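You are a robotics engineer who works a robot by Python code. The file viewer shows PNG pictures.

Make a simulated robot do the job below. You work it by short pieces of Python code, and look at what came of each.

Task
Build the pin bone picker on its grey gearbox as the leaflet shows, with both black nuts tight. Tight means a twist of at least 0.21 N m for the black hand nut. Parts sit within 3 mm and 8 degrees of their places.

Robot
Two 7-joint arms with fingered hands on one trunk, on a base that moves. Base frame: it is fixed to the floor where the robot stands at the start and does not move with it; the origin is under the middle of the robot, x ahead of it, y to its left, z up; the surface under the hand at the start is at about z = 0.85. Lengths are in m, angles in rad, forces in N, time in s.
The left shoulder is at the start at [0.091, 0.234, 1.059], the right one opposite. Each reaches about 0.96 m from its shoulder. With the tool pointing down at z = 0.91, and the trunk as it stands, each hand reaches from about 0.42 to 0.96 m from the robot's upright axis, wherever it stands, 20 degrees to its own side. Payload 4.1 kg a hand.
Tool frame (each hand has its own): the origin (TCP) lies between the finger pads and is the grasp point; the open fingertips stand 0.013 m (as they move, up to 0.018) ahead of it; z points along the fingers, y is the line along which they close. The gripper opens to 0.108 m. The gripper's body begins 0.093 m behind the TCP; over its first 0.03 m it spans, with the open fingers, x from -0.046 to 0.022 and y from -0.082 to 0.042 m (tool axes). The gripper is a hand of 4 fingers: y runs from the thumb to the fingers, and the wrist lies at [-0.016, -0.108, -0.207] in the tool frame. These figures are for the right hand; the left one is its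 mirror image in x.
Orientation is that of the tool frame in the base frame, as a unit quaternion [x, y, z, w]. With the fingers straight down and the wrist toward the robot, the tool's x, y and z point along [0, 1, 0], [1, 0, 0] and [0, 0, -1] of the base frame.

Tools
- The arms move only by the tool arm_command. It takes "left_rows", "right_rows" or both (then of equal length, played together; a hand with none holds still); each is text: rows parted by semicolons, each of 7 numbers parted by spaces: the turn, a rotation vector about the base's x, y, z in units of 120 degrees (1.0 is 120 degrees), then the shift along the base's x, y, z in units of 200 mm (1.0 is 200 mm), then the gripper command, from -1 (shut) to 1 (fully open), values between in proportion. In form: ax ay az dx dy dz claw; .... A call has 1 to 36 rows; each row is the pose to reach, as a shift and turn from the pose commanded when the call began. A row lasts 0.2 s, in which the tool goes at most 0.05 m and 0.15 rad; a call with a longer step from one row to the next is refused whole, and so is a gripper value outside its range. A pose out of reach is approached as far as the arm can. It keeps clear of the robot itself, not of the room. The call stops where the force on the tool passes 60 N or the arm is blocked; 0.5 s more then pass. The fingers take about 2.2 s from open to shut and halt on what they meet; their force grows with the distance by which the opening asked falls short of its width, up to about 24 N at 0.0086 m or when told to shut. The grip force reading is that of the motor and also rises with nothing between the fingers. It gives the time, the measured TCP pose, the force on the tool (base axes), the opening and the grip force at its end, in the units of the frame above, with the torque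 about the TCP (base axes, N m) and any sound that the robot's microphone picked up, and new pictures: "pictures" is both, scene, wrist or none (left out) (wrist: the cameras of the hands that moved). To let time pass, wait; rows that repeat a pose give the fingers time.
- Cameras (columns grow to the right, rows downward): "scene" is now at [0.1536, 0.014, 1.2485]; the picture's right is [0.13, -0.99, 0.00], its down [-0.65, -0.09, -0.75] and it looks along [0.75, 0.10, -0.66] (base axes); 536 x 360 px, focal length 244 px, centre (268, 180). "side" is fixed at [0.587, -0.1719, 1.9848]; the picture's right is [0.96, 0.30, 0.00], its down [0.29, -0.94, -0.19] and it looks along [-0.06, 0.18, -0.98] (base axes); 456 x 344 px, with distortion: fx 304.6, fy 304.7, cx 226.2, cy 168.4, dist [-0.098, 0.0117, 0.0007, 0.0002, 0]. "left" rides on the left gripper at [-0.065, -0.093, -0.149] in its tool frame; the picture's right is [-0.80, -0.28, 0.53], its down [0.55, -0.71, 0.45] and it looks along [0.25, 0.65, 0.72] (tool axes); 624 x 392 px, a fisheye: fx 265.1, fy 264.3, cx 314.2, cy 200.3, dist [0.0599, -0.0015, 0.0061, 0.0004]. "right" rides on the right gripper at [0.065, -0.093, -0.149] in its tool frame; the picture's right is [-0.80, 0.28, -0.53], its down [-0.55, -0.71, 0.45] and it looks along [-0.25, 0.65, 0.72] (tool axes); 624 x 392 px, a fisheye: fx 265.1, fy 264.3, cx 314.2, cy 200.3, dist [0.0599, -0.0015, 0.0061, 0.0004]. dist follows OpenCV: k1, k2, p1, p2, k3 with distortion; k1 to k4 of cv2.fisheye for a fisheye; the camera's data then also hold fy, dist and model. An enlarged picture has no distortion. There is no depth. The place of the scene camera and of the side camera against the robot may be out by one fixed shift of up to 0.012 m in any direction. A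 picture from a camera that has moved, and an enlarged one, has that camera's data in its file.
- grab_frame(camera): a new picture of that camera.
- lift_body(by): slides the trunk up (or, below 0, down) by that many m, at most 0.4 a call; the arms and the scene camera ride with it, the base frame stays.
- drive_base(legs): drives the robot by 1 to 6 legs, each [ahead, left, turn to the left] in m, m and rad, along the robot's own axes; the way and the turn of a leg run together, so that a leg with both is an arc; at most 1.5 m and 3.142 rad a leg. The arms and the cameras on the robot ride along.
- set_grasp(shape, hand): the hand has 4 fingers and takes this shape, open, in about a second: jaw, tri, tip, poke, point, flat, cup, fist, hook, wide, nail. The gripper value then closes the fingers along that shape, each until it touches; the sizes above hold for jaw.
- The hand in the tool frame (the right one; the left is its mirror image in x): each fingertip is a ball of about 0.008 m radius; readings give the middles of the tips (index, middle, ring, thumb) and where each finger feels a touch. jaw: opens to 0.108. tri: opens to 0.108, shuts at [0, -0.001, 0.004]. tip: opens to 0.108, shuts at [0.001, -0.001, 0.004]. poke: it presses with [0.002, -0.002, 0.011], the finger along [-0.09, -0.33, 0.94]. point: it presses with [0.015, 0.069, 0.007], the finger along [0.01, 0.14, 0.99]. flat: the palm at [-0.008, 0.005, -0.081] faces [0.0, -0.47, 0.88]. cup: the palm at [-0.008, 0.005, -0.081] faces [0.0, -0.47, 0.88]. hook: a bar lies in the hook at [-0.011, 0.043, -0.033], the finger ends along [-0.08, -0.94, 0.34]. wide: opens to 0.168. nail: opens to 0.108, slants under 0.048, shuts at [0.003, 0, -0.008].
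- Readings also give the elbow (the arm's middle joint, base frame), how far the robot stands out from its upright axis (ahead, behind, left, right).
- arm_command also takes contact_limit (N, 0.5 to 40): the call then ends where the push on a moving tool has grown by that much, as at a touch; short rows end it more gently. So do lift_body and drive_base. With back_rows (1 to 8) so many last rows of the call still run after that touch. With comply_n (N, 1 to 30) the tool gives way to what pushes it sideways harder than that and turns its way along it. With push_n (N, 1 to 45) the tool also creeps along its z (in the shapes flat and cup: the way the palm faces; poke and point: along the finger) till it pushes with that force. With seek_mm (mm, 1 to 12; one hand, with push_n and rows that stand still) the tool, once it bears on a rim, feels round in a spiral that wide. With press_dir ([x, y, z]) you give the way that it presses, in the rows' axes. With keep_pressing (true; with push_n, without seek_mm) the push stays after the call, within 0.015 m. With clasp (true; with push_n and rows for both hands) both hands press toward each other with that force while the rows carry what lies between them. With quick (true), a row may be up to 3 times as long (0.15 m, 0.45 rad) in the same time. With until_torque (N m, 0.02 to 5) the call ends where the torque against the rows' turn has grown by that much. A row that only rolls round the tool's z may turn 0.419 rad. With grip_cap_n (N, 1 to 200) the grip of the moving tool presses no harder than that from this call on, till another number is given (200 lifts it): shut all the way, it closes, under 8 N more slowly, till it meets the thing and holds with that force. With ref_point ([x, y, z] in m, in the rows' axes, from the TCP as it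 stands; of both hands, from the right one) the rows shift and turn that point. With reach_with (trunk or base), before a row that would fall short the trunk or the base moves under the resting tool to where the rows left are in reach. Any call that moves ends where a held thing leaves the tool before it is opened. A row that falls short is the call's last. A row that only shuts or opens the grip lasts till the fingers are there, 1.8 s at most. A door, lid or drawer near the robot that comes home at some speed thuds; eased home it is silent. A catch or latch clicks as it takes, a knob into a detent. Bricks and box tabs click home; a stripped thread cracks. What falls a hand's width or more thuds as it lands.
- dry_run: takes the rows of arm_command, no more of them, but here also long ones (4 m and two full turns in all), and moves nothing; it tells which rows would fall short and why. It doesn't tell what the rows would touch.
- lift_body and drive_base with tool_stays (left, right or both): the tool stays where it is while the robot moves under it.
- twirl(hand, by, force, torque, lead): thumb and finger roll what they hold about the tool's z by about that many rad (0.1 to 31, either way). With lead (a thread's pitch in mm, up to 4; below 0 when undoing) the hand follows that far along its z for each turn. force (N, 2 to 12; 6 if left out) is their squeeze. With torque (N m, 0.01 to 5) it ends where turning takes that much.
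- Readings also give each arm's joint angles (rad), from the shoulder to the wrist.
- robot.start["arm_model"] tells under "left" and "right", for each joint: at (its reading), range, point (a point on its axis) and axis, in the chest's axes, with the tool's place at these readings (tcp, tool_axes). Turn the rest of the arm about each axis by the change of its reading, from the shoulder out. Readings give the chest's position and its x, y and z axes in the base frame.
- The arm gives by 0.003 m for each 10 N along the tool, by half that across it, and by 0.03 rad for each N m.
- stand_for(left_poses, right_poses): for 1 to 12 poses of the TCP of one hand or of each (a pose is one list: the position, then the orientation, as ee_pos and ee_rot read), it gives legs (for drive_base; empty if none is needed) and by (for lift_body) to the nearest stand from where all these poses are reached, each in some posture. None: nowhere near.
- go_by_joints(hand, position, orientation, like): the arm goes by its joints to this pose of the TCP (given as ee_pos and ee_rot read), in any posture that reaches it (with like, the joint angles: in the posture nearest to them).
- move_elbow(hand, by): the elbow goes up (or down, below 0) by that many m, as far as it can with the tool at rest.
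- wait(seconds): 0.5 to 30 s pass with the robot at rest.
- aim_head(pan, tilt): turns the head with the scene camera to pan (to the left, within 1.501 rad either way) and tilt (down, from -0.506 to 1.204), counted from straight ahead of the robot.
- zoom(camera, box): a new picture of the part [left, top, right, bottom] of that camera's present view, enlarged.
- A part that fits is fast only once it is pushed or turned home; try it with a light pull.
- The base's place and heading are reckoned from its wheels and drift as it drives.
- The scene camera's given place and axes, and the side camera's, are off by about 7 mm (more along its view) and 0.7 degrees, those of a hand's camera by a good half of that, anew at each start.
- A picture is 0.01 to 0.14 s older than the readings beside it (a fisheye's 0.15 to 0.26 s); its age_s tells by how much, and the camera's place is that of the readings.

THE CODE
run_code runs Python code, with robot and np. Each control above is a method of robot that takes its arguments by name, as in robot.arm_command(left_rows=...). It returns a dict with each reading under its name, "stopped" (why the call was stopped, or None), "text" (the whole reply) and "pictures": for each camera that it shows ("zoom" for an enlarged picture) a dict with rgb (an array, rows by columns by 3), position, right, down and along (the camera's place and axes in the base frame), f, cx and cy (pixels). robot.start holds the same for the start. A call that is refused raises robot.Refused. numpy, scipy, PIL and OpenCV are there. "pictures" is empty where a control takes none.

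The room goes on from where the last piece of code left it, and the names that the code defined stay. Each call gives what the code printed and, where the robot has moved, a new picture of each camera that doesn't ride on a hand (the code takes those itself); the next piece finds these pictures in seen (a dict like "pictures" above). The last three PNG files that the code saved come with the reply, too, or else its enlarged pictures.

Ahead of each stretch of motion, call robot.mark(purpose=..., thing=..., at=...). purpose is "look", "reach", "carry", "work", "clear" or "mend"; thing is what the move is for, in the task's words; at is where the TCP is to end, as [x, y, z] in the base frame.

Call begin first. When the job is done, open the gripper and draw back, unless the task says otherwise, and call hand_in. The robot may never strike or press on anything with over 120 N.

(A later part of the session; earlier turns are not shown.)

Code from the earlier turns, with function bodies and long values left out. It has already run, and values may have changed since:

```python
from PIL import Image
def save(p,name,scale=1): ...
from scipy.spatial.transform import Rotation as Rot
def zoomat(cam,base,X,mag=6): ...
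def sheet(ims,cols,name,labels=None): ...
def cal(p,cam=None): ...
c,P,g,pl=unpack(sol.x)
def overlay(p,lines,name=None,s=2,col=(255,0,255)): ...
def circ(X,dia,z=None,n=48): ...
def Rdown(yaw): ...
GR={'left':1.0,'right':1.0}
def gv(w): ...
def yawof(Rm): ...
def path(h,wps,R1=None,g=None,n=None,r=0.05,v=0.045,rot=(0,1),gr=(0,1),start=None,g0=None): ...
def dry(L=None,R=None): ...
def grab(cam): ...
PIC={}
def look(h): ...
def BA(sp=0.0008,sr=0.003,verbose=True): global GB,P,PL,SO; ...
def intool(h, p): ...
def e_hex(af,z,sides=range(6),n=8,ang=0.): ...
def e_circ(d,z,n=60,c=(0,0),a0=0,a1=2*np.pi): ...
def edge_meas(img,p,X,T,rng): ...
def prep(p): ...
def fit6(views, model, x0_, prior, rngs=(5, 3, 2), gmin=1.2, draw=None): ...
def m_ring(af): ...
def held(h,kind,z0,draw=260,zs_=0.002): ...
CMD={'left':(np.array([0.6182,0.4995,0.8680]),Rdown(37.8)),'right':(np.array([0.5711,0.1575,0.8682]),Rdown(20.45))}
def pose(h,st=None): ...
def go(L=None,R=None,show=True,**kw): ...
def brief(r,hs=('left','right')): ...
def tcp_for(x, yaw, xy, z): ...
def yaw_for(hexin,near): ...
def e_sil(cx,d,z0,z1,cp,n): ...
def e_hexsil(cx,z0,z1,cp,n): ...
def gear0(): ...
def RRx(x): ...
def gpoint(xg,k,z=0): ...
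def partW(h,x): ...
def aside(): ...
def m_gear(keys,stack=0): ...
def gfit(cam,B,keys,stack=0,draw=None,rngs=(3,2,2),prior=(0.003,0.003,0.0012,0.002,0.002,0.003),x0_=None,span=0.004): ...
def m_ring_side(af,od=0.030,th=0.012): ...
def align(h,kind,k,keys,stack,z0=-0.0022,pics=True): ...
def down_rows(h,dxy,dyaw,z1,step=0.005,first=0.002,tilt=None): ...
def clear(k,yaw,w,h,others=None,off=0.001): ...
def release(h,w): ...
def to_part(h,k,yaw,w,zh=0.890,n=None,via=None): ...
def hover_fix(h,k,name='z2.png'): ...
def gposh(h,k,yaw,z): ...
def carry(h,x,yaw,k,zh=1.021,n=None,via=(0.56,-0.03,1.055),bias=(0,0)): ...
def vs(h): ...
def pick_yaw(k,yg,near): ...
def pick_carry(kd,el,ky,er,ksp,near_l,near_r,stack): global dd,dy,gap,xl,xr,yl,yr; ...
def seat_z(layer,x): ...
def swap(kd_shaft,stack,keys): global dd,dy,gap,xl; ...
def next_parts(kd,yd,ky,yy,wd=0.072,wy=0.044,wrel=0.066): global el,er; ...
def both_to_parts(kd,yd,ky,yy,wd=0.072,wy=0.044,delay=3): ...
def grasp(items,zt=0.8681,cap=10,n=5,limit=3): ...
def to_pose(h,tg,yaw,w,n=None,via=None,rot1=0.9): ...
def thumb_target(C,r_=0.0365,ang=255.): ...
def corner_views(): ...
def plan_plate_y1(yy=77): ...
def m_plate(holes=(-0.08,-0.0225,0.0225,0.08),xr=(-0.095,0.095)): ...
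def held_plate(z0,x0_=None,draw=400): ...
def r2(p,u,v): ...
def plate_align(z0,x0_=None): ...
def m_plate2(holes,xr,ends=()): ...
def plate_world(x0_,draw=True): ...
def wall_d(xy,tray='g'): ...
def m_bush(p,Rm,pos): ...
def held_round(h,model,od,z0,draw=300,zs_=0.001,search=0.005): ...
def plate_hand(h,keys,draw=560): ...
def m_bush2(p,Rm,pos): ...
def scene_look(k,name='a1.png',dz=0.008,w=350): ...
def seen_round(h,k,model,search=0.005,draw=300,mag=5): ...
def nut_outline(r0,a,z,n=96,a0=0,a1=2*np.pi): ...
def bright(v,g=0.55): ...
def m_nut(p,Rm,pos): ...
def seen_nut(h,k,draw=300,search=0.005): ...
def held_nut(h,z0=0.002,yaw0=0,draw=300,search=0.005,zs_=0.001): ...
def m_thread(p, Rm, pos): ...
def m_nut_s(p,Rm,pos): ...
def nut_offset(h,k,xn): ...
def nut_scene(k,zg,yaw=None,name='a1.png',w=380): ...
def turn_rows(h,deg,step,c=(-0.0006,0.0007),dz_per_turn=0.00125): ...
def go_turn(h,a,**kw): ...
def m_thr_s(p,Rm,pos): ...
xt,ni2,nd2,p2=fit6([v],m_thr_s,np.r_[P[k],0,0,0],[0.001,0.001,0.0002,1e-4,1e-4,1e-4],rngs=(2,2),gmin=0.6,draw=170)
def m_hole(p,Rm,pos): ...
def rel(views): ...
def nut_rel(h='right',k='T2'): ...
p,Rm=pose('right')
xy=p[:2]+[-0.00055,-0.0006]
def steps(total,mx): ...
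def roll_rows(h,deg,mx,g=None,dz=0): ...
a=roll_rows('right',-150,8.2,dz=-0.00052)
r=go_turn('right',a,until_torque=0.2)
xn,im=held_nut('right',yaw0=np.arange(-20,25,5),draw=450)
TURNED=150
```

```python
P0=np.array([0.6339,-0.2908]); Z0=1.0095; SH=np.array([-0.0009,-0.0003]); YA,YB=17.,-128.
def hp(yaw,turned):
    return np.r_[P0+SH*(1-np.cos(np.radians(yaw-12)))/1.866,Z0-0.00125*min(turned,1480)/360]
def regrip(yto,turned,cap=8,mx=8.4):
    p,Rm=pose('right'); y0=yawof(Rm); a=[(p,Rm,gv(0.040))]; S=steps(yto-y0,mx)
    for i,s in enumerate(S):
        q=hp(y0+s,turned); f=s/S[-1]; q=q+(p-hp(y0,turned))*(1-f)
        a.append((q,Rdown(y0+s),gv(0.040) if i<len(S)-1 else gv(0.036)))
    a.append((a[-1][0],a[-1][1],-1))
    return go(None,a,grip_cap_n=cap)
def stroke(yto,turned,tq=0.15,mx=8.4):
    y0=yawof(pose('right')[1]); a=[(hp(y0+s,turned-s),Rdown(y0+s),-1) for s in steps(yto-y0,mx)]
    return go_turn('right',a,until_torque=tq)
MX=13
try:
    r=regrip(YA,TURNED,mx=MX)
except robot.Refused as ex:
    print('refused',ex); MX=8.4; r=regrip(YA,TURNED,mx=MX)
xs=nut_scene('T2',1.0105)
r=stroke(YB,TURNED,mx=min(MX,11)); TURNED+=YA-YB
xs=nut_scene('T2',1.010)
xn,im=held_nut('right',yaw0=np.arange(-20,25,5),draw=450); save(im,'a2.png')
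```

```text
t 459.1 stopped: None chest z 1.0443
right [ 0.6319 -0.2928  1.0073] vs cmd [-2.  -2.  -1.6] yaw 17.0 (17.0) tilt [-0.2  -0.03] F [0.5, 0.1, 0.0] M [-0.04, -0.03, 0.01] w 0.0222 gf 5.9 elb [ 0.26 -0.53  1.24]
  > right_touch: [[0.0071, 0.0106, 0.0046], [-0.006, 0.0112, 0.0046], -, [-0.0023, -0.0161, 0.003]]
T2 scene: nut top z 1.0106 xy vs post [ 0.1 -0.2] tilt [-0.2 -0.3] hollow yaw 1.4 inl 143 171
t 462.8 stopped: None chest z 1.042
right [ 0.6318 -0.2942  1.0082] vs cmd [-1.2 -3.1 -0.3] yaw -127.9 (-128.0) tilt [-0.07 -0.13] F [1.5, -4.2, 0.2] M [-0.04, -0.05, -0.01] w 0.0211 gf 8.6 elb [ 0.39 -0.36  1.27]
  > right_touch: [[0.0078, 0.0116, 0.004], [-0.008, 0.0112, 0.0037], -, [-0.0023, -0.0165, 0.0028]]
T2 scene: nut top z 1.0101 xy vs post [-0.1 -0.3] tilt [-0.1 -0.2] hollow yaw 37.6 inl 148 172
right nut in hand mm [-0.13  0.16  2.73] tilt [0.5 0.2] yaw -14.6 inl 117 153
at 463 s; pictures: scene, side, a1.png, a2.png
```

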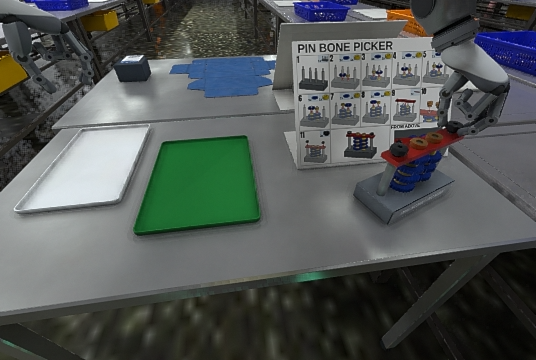

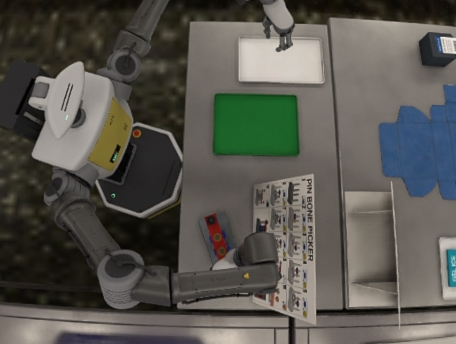

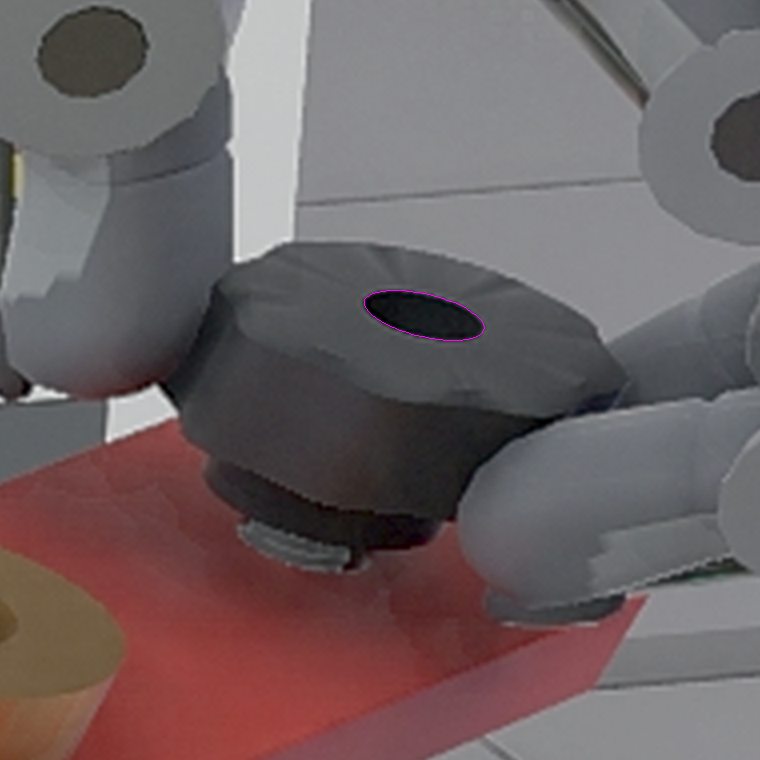

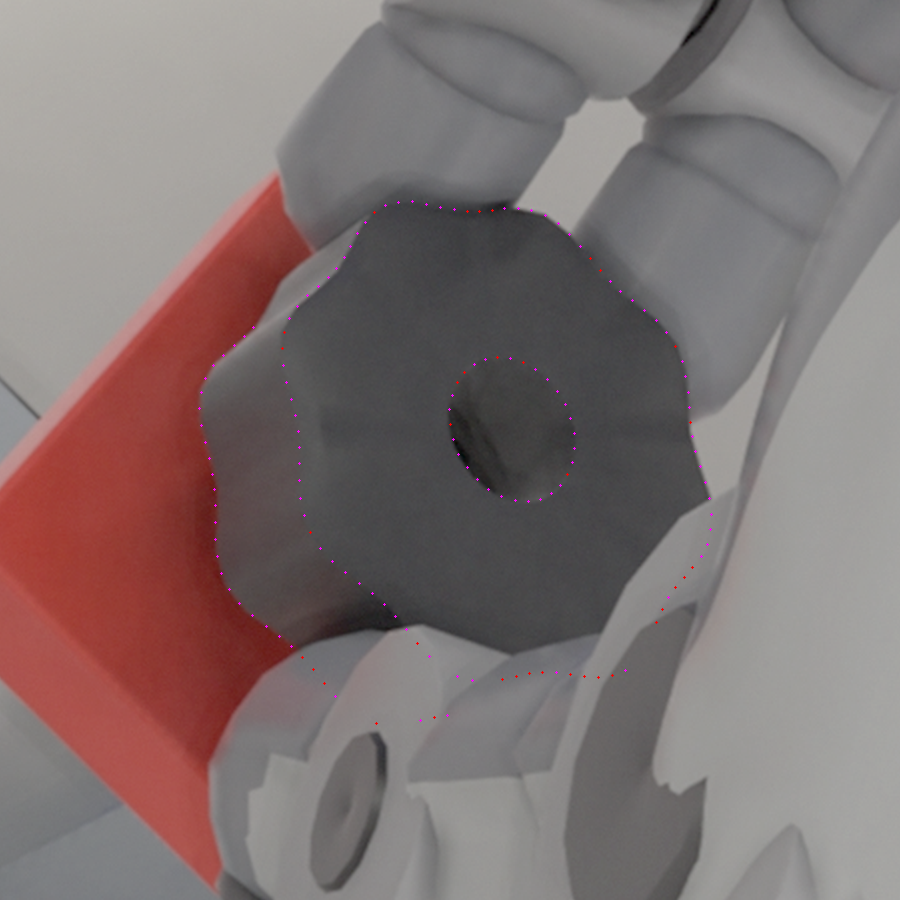

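```python
SH=np.array([-0.0006,-0.0010]); Z0=1.0101
import io,contextlib
zn=1.0101
for i in range(7):
    with contextlib.redirect_stdout(io.StringIO()):
        r=regrip(YA,TURNED,mx=MX); F1=r['right_force']; t1=r.get('right_touch'); s1=r['stopped']
    if s1 or np.linalg.norm(F1)>8 or r['right_width']<0.018: print('regrip odd',s1,F1,r['right_width']); break
    with contextlib.redirect_stdout(io.StringIO()):
        r=stroke(YB,TURNED,mx=11); TURNED+=YA-yawof(pose('right')[1])
        xs=nut_scene('T2',zn-0.0005)
    zn=xs[2]
    print(i,'t',r['time_s'],r['stopped'],'F',F1,r['right_force'],'M',r['right_moment'],'w',r['right_width'],'z %.4f'%zn,'xy',((xs[:2]-P['T2'][:2])*1000).round(1),'hollow',(np.degrees(xs[5])%45).round(1),'turned',round(TURNED))
    if r['stopped'] or np.linalg.norm(r['right_force'])>9: break
xn,im=held_nut('right',yaw0=np.arange(-20,25,5),draw=450); save(im,'a2.png')
```

```text
0 t 472.2 None F [1.5, -0.4, 0.2] [-1.2, -0.4, 0.4] M [-0.01, 0.02, 0.05] w 0.0225 z 1.0096 xy [-0.2 -0.2] hollow 27.8 turned 440
1 t 482.6 None F [0.2, 0.1, 1.5] [-2.3, 1.9, 1.5] M [0.0, 0.0, 0.03] w 0.0213 z 1.0089 xy [ 0.1 -0.3] hollow 19.4 turned 585
2 t 492.5 None F [0.6, 0.2, 0.4] [-0.7, 0.1, 0.1] M [-0.02, 0.02, 0.03] w 0.0221 z 1.0087 xy [-0.1 -0.2] hollow 13.6 turned 730
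3 t 501.7 None F [0.7, 0.0, 0.2] [-0.1, -1.0, 0.2] M [0.01, 0.01, 0.04] w 0.0212 z 1.0081 xy [ 0.  -0.3] hollow 7.8 turned 875
4 t 510.9 None F [-0.7, 0.7, 0.1] [2.8, -0.8, 0.1] M [0.01, -0.02, 0.05] w 0.0221 z 1.0076 xy [ 0.  -0.3] hollow 43.2 turned 1020
5 t 520.3 None F [1.5, 0.9, 0.7] [0.6, -0.8, 0.8] M [0.06, 0.03, 0.0] w 0.0224 z 1.0072 xy [-0.1 -0.2] hollow 34.8 turned 1165
6 t 529.7 None F [0.2, -0.1, 0.0] [-1.4, -1.0, 0.2] M [0.0, 0.0, 0.04] w 0.0216 z 1.0066 xy [-0.1 -0.2] hollow 26.4 turned 1310
right nut in hand mm [0.15 0.27 2.  ] tilt [ 0.1 -0. ] yaw 17.5 inl 108 157
at 530 s; pictures: scene, side, a1.png, a2.png
```

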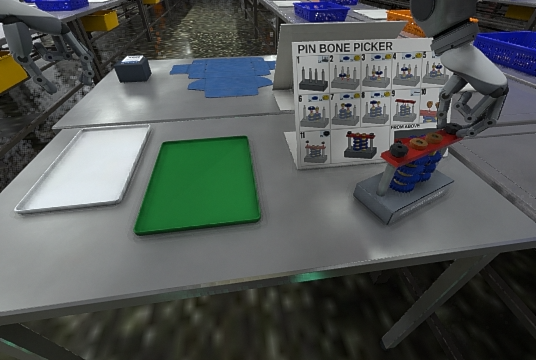

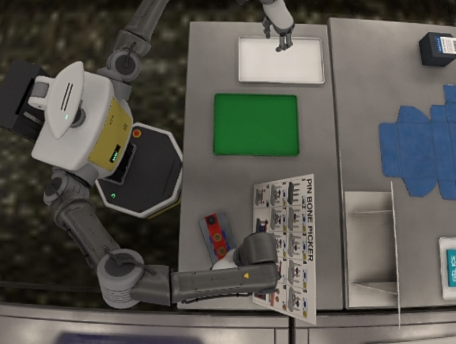

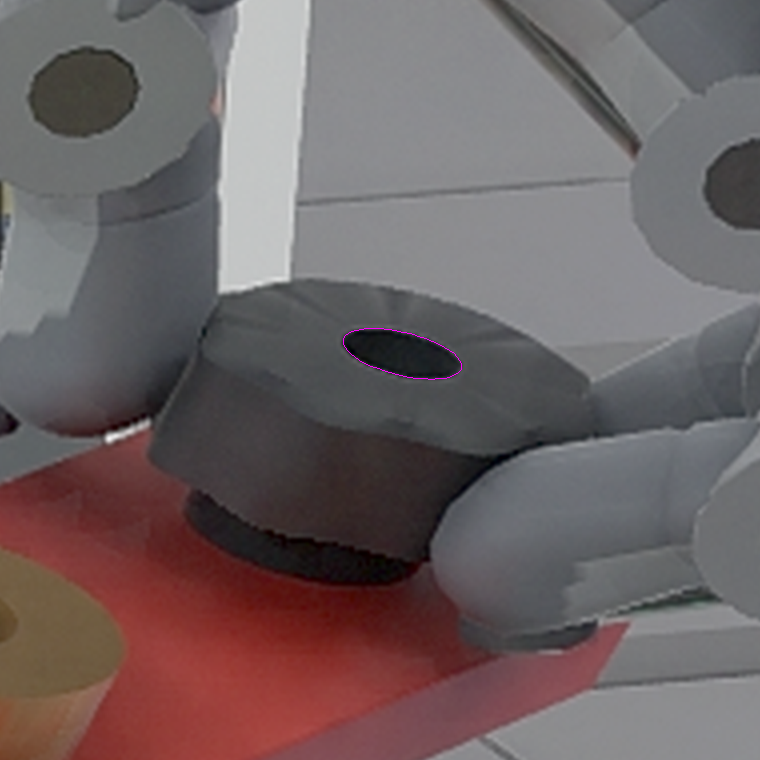

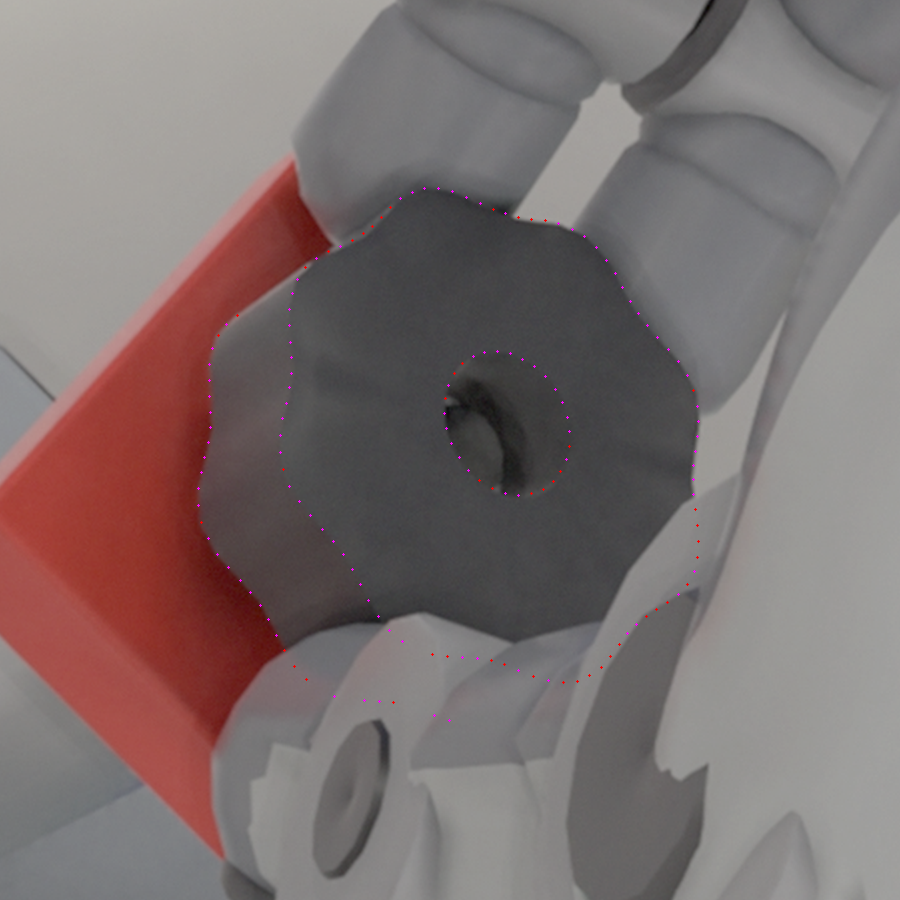

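```python
r=regrip(YA,TURNED,mx=MX)
r=stroke(YB,TURNED,tq=0.14,mx=8); TURNED+=YA-yawof(pose('right')[1]); print(TURNED)
xs=nut_scene('T2',1.0061)
xn,im=held_nut('right',yaw0=np.arange(-20,25,5),draw=450); save(im,'a2.png')
```

```text
t 535.6 stopped: None chest z 1.0432
right [ 0.6318 -0.2931  1.0031] vs cmd [-2.1 -2.3 -2.4] yaw 17.3 (17.0) tilt [-0.26 -0.05] F [-0.7, -0.2, 0.5] M [0.02, -0.02, 0.03] w 0.023 gf 7.5 elb [ 0.26 -0.53  1.24]
  > right_touch: [[0.0067, 0.0126, 0.0042], [-0.0047, 0.0131, 0.0042], -, [-0.0008, -0.0143, 0.0034]]
t 540.3 stopped: None chest z 1.0435
right [ 0.6327 -0.2919  1.0052] vs cmd [-0.7 -0.1  0.2] yaw -127.8 (-128.0) tilt [-0.15 -0.06] F [-0.8, 0.2, 0.0] M [-0.01, 0.03, 0.06] w 0.022 gf 7.8 elb [ 0.39 -0.35  1.27]
  > right_touch: [[0.0075, 0.0136, 0.0041], [-0.0073, 0.0118, 0.0039], -, [-0.0006, -0.0142, 0.0028]]
1455.0
T2 scene: nut top z 1.0061 xy vs post [-0.  -0.2] tilt [ 0.  -0.3] hollow yaw 18.4 inl 144 172
right nut in hand mm [1.25 0.72 2.09] tilt [ 0.1 -0.1] yaw 12.0 inl 101 150
at 542 s; pictures: scene, side, a1.png, a2.png
```

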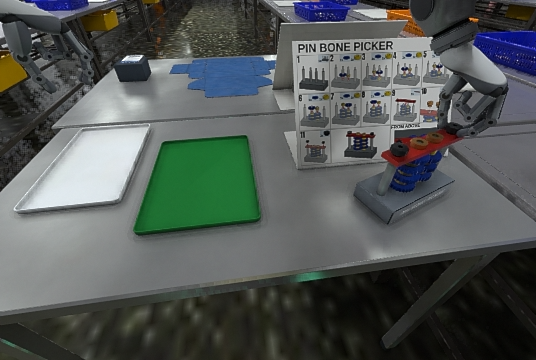

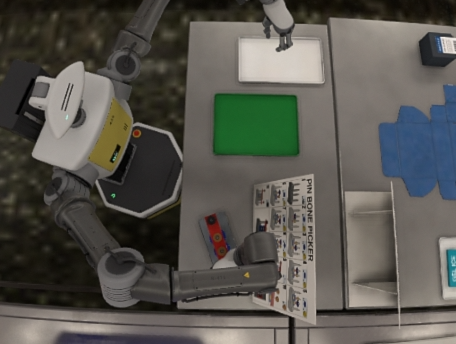

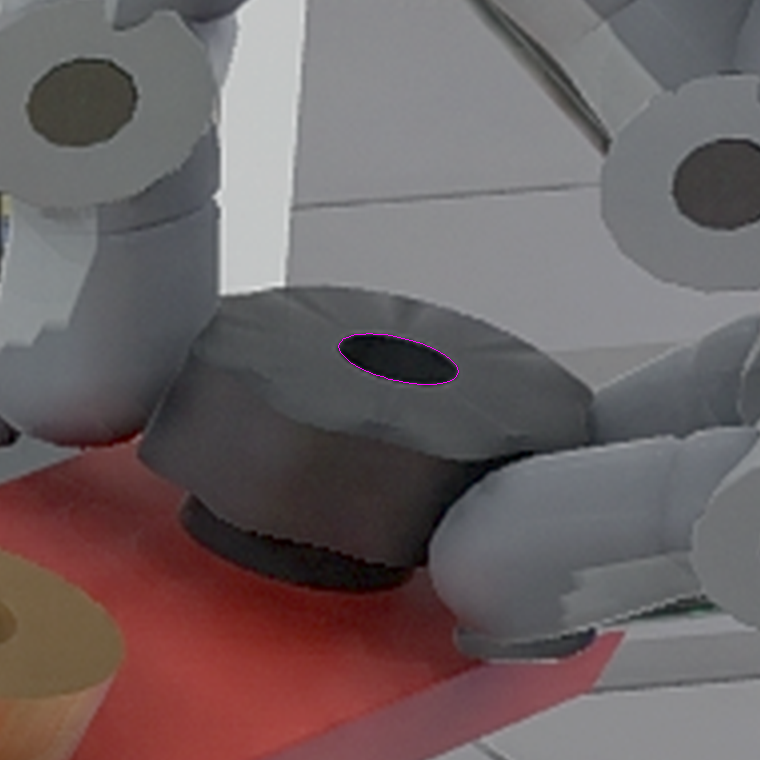

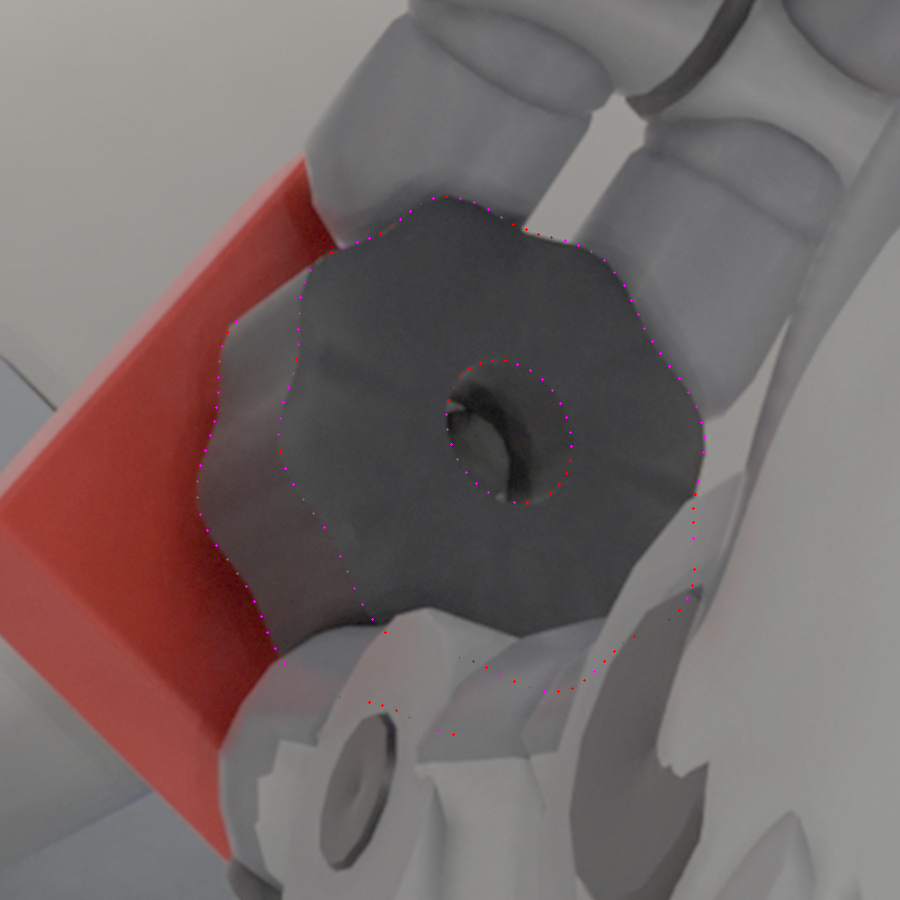

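```python
r=regrip(-26.6,TURNED,cap=200,mx=MX)
y0=yawof(pose('right')[1]); a=[(hp(y0+s,TURNED-s),Rdown(y0+s),-1) for s in -np.arange(1,37)*2.0]
r=go_turn('right',a,until_torque=0.30); print(r['right_fingertips'])
xs=nut_scene('T2',1.006)
xn,im=held_nut('right',yaw0=np.arange(-20,25,5),draw=450); save(im,'a2.png')
```

```text
t 546.2 stopped: None chest z 1.0432
right [ 0.6319 -0.2917  1.0052] vs cmd [-1.9 -0.8  0.2] yaw -26.4 (-26.6) tilt [ 0.09 -0.03] F [-0.3, -0.4, -0.9] M [-0.02, -0.02, -0.01] w 0.023 gf 16.8 elb [ 0.29 -0.48  1.29]
  > right_touch: [[0.0058, 0.0141, 0.0035], [-0.0057, 0.0139, 0.0043], -, [-0.0012, -0.0148, 0.0028]]
t 556.2 stopped: None chest z 1.0438
right [ 0.6331 -0.293   1.0039] vs cmd [-0.4 -1.5 -1. ] yaw -97.8 (-98.6) tilt [ 0.21 -0.21] F [2.4, -1.5, -0.2] M [-0.03, -0.01, 0.26] w 0.0191 gf 23.9 elb [ 0.37 -0.37  1.3 ]
  > right_touch: [[0.0079, 0.0126, 0.0041], [-0.0074, 0.0112, 0.0038], -, [-0.0005, -0.0142, 0.0031]]
[[0.01, 0.0174, 0.0046], [-0.0096, 0.0167, 0.0043], [-0.0269, -0.004, -0.0712], [-0.0005, -0.0187, 0.0029]]
T2 scene: nut top z 1.0060 xy vs post [-0.1 -0. ] tilt [ 0.1 -0.4] hollow yaw 0.1 inl 143 171
right nut in hand mm [0.76 0.24 2.27] tilt [-0.5  0.7] yaw 7.7 inl 106 152
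at 556 s; pictures: scene, side, a1.png, a2.png
```

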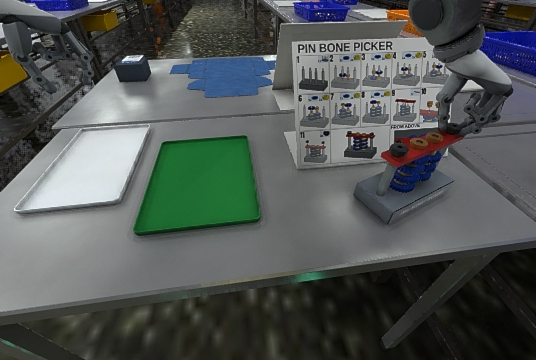

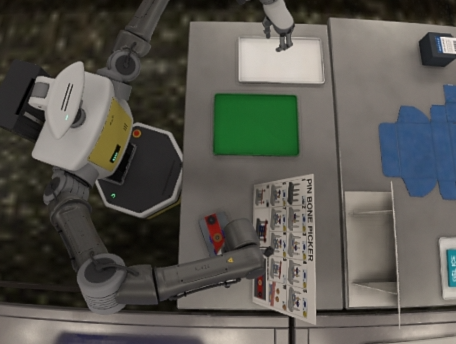

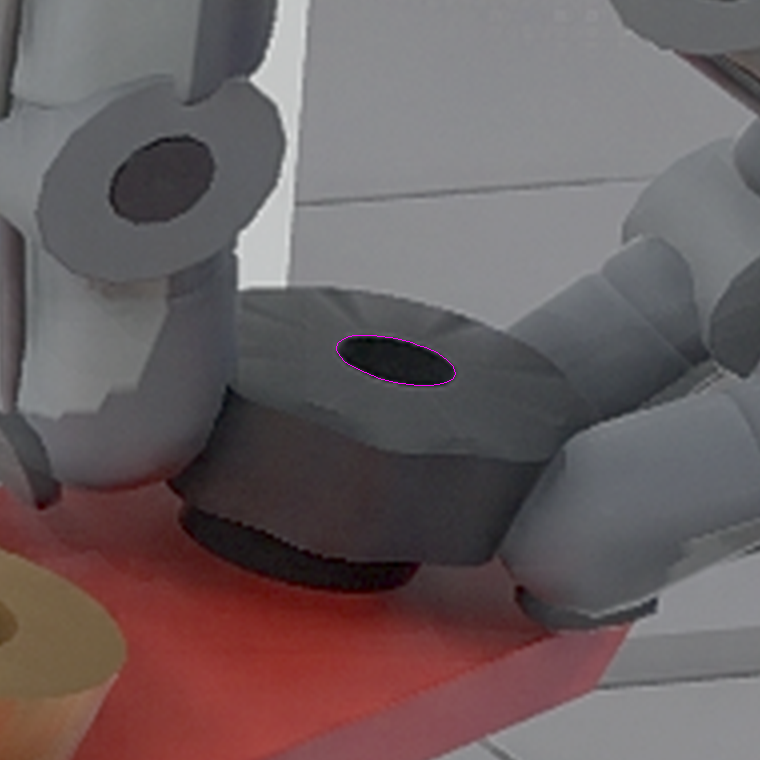

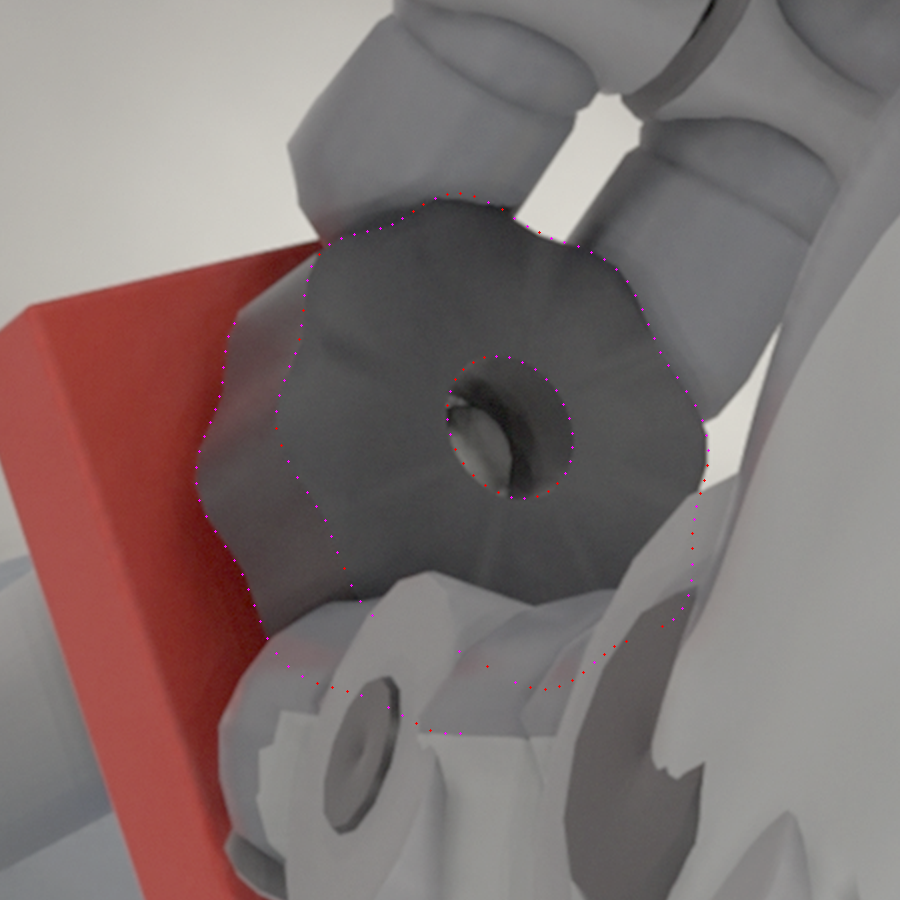

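```python
a=roll_rows('right',-12,1.2)
r=go_turn('right',a,until_torque=0.10); print(r['right_fingertips'])
xs=nut_scene('T2',1.006)
xn,im=held_nut('right',yaw0=np.arange(-20,25,5),draw=450); save(im,'a2.png')
```

```text
t 559.1 stopped: None chest z 1.0429
right [ 0.6318 -0.2935  1.0045] vs cmd [-1.7 -2.  -0.5] yaw -109.6 (-110.6) tilt [ 0.17 -0.31] F [-6.2, 0.3, 0.8] M [0.02, 0.01, 0.29] w 0.0191 gf 23.8 elb [ 0.38 -0.36  1.29]
  > right_touch: [[0.009, 0.0112, 0.0037], [-0.0055, 0.0122, 0.0041], -, [0.0009, -0.014, 0.0029]]
[[0.01, 0.0174, 0.0046], [-0.0088, 0.0159, 0.0038], [-0.0269, -0.004, -0.0712], [-0.0005, -0.0187, 0.0029]]
T2 scene: nut top z 1.0059 xy vs post [-0.  -0.2] tilt [-0.1 -0.2] hollow yaw 40.2 inl 142 170
right nut in hand mm [1.3  0.86 1.64] tilt [-0.5  0.4] yaw 15.5 inl 103 151
at 559 s; pictures: scene, side, a1.png, a2.png
```

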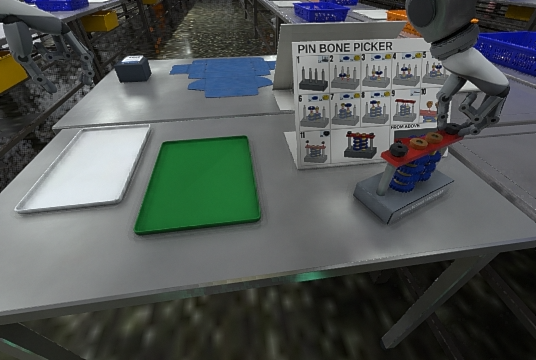

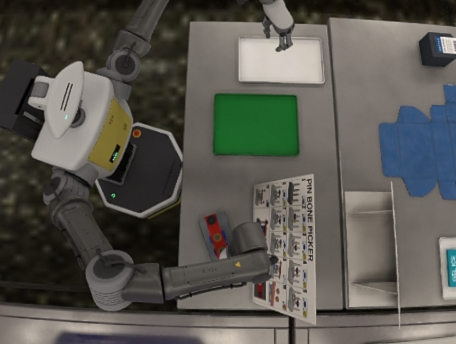

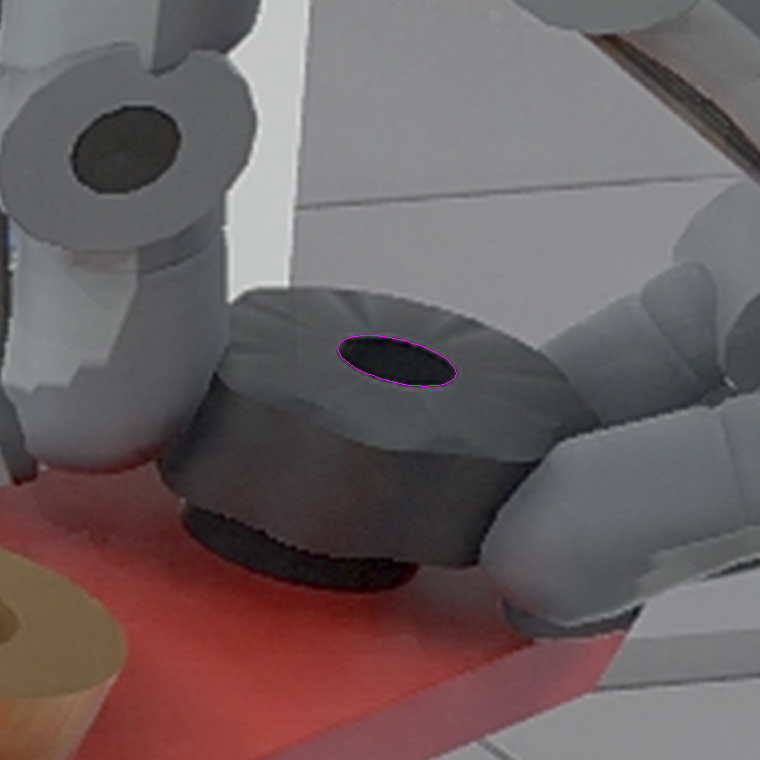

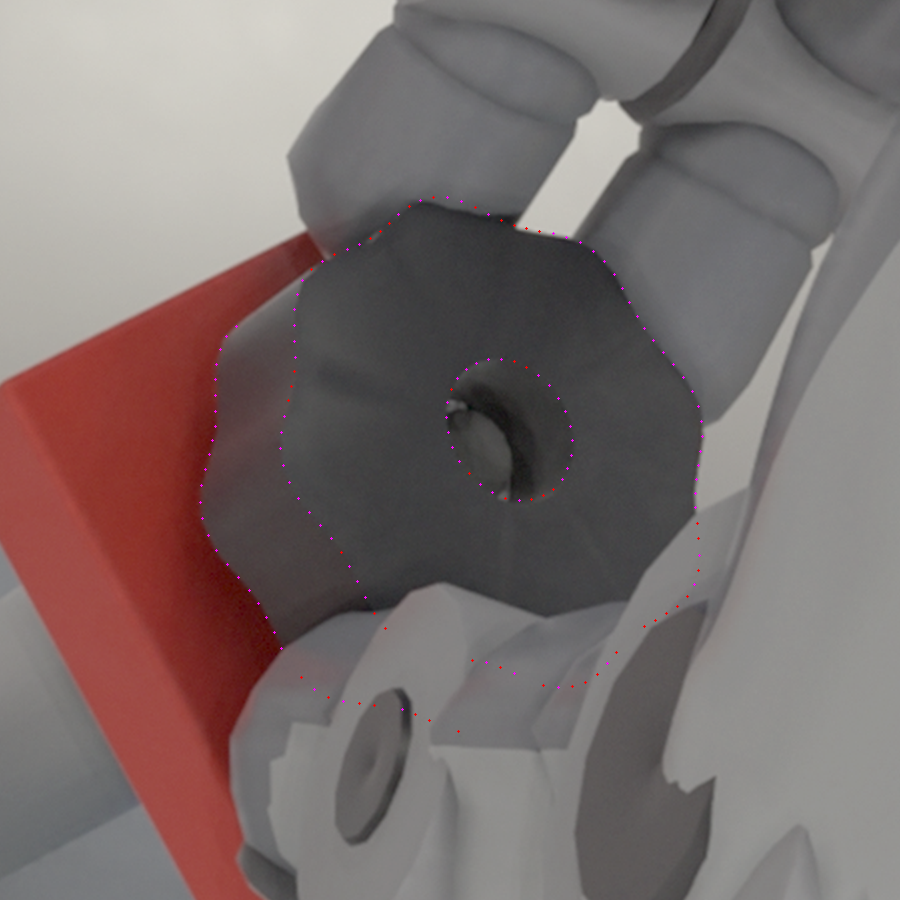

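```python
robot.mark(purpose='clear',thing='black hand nut',at=[0.58,-0.47,1.09])
r=release('right',0.042); brief(r,['right'])
xs=nut_scene('T2',1.006)
pr=pose('right')[0]
a=path('right',[np.r_[pr[:2],1.08],[0.58,-0.47,1.09]],-60,g=gv(0.085),r=0.04,rot=(0.2,1),gr=(0.2,1),n=11)
r=dry(None,a)
if 'every row' in r['text']: r=go(None,a)
```

```text
t 562.3 stopped: None chest z 1.0422
right [ 0.6325 -0.2944  1.003 ] vs cmd [-0.9 -2.8 -1.9] yaw -110.1 (-110.6) tilt [-0.13 -0.04] F [-0.7, -0.05, 0.56] M [0.02, -0.03, 0.02] w 0.0424 gf 0.1 elb [ 0.38 -0.37  1.29]
T2 scene: nut top z 1.0060 xy vs post [ 0.  -0.2] tilt [-0.1 -0.2] hollow yaw 41.1 inl 150 172
every row is in reach
right fingertips at the last pose, as now bent (base frame): [[0.601, -0.493, 1.085], [0.585, -0.502, 1.085], [0.552, -0.479, 1.149], [0.562, -0.447, 1.086]]
t 565.7 stopped: None chest z 1.0426
right [ 0.579  -0.471   1.0888] vs cmd [-1.  -1.  -1.2] yaw -59.7 (-60.0) tilt [-0.13  0.03] F [0.9, -0.4, 0.3] M [0.01, 0.0, 0.0] w 0.0867 gf 0.1 elb [ 0.21 -0.53  1.28]
at 566 s; pictures: scene, side, a1.png
```

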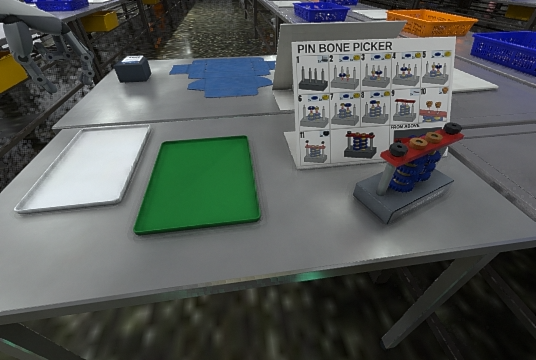

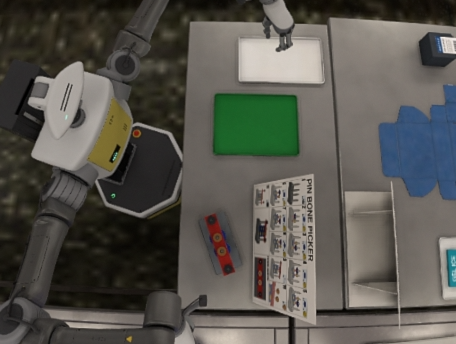

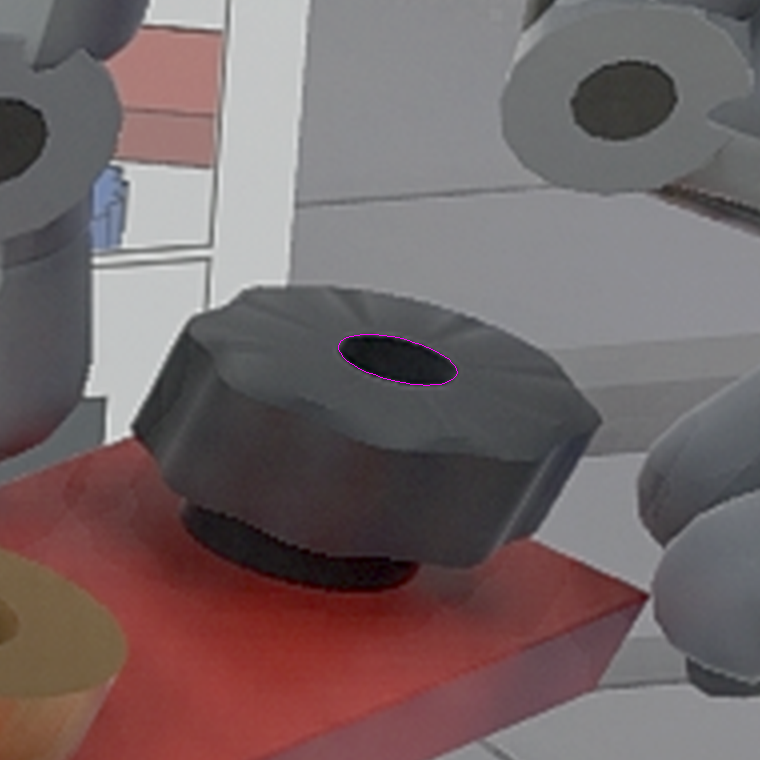

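```python
x1=nut_scene('T1',1.006,name='t1.png'); x2=nut_scene('T2',1.006,name='t2.png')
pc=grab('scene'); ps=grab('side')
z1=robot.zoom(camera='scene',box=[325,112,490,223])['pictures']['zoom']; save(bright(z1,0.75),'c1.png',2.2)
v=cal(zoomat('side',cal(ps),(P['SA']+P['SB'])/2+[0.06,0.02,0],3.2))
overlay(bright(v,0.75),[circ(P['SA'],0.028,1.0),circ(P['SB'],0.028,1.0),circ(P['T2'],0.0086,1.007),circ(P['T1'],0.0086,1.007)],'c2.png',s=2)
z3=robot.zoom(camera='scene',box=[370,135,460,195])['pictures']['zoom']; save(bright(z3,0.7),'c3.png',2)
```

```text
T1 scene: nut top z 1.0060 xy vs post [ 0.  -0.6] tilt [ 0.2 -0.4] hollow yaw 1.4 inl 157 172
T2 scene: nut top z 1.0060 xy vs post [ 0.1 -0.3] tilt [-0.2 -0.2] hollow yaw 41.4 inl 158 172
at 566 s; pictures: c1.png, c2.png, c3.png
```

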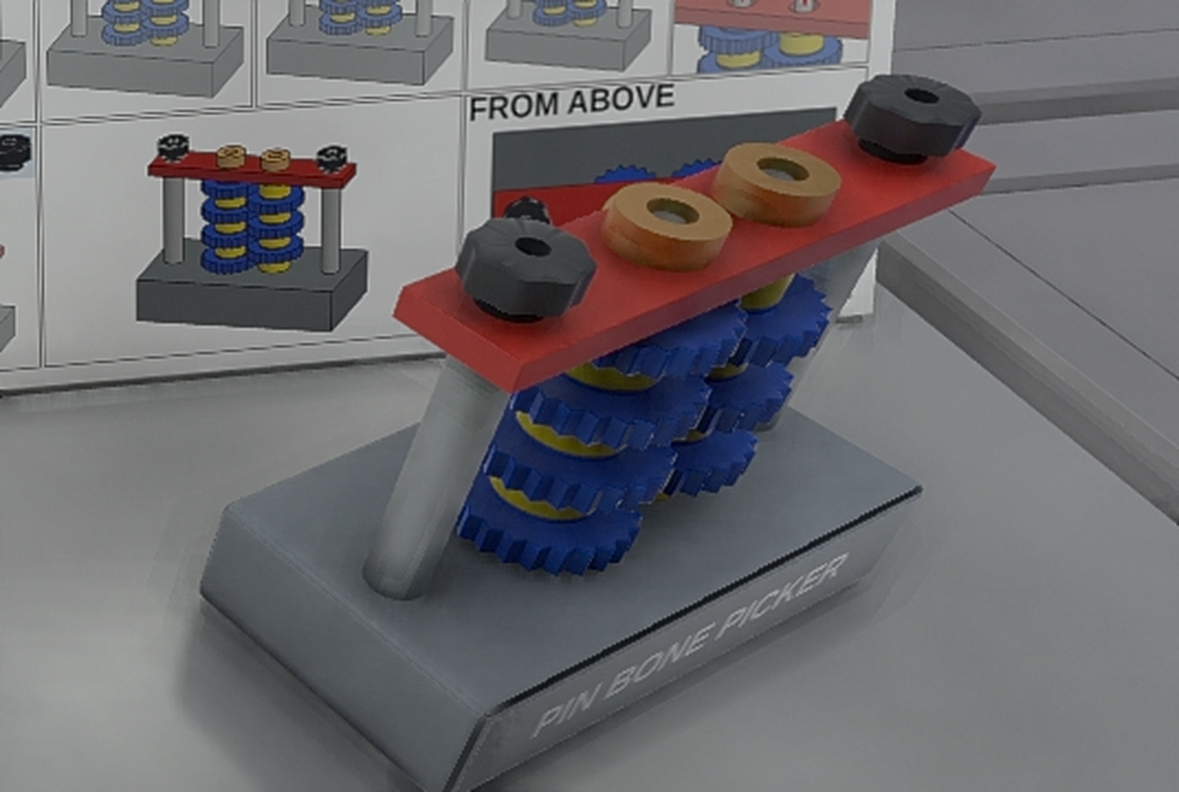

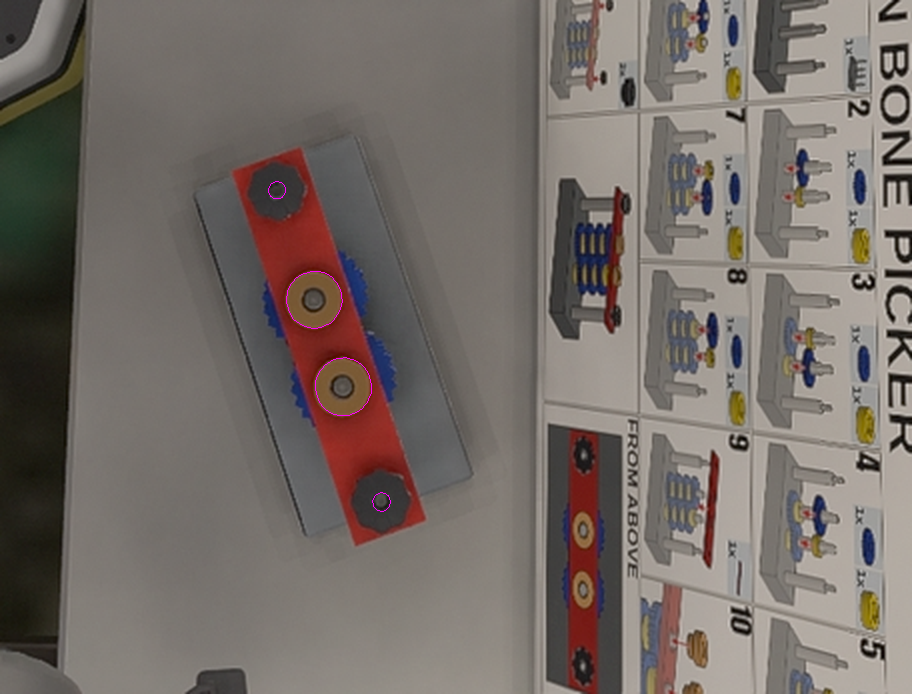

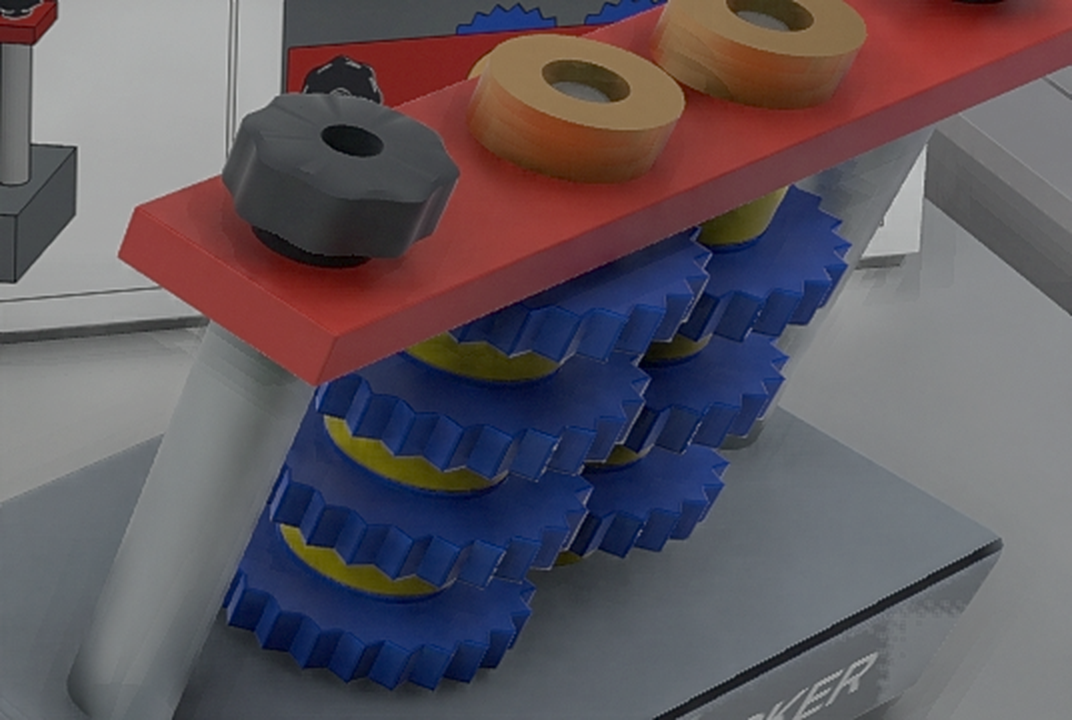

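Request:
hand_in()

```text
Handed in.
```

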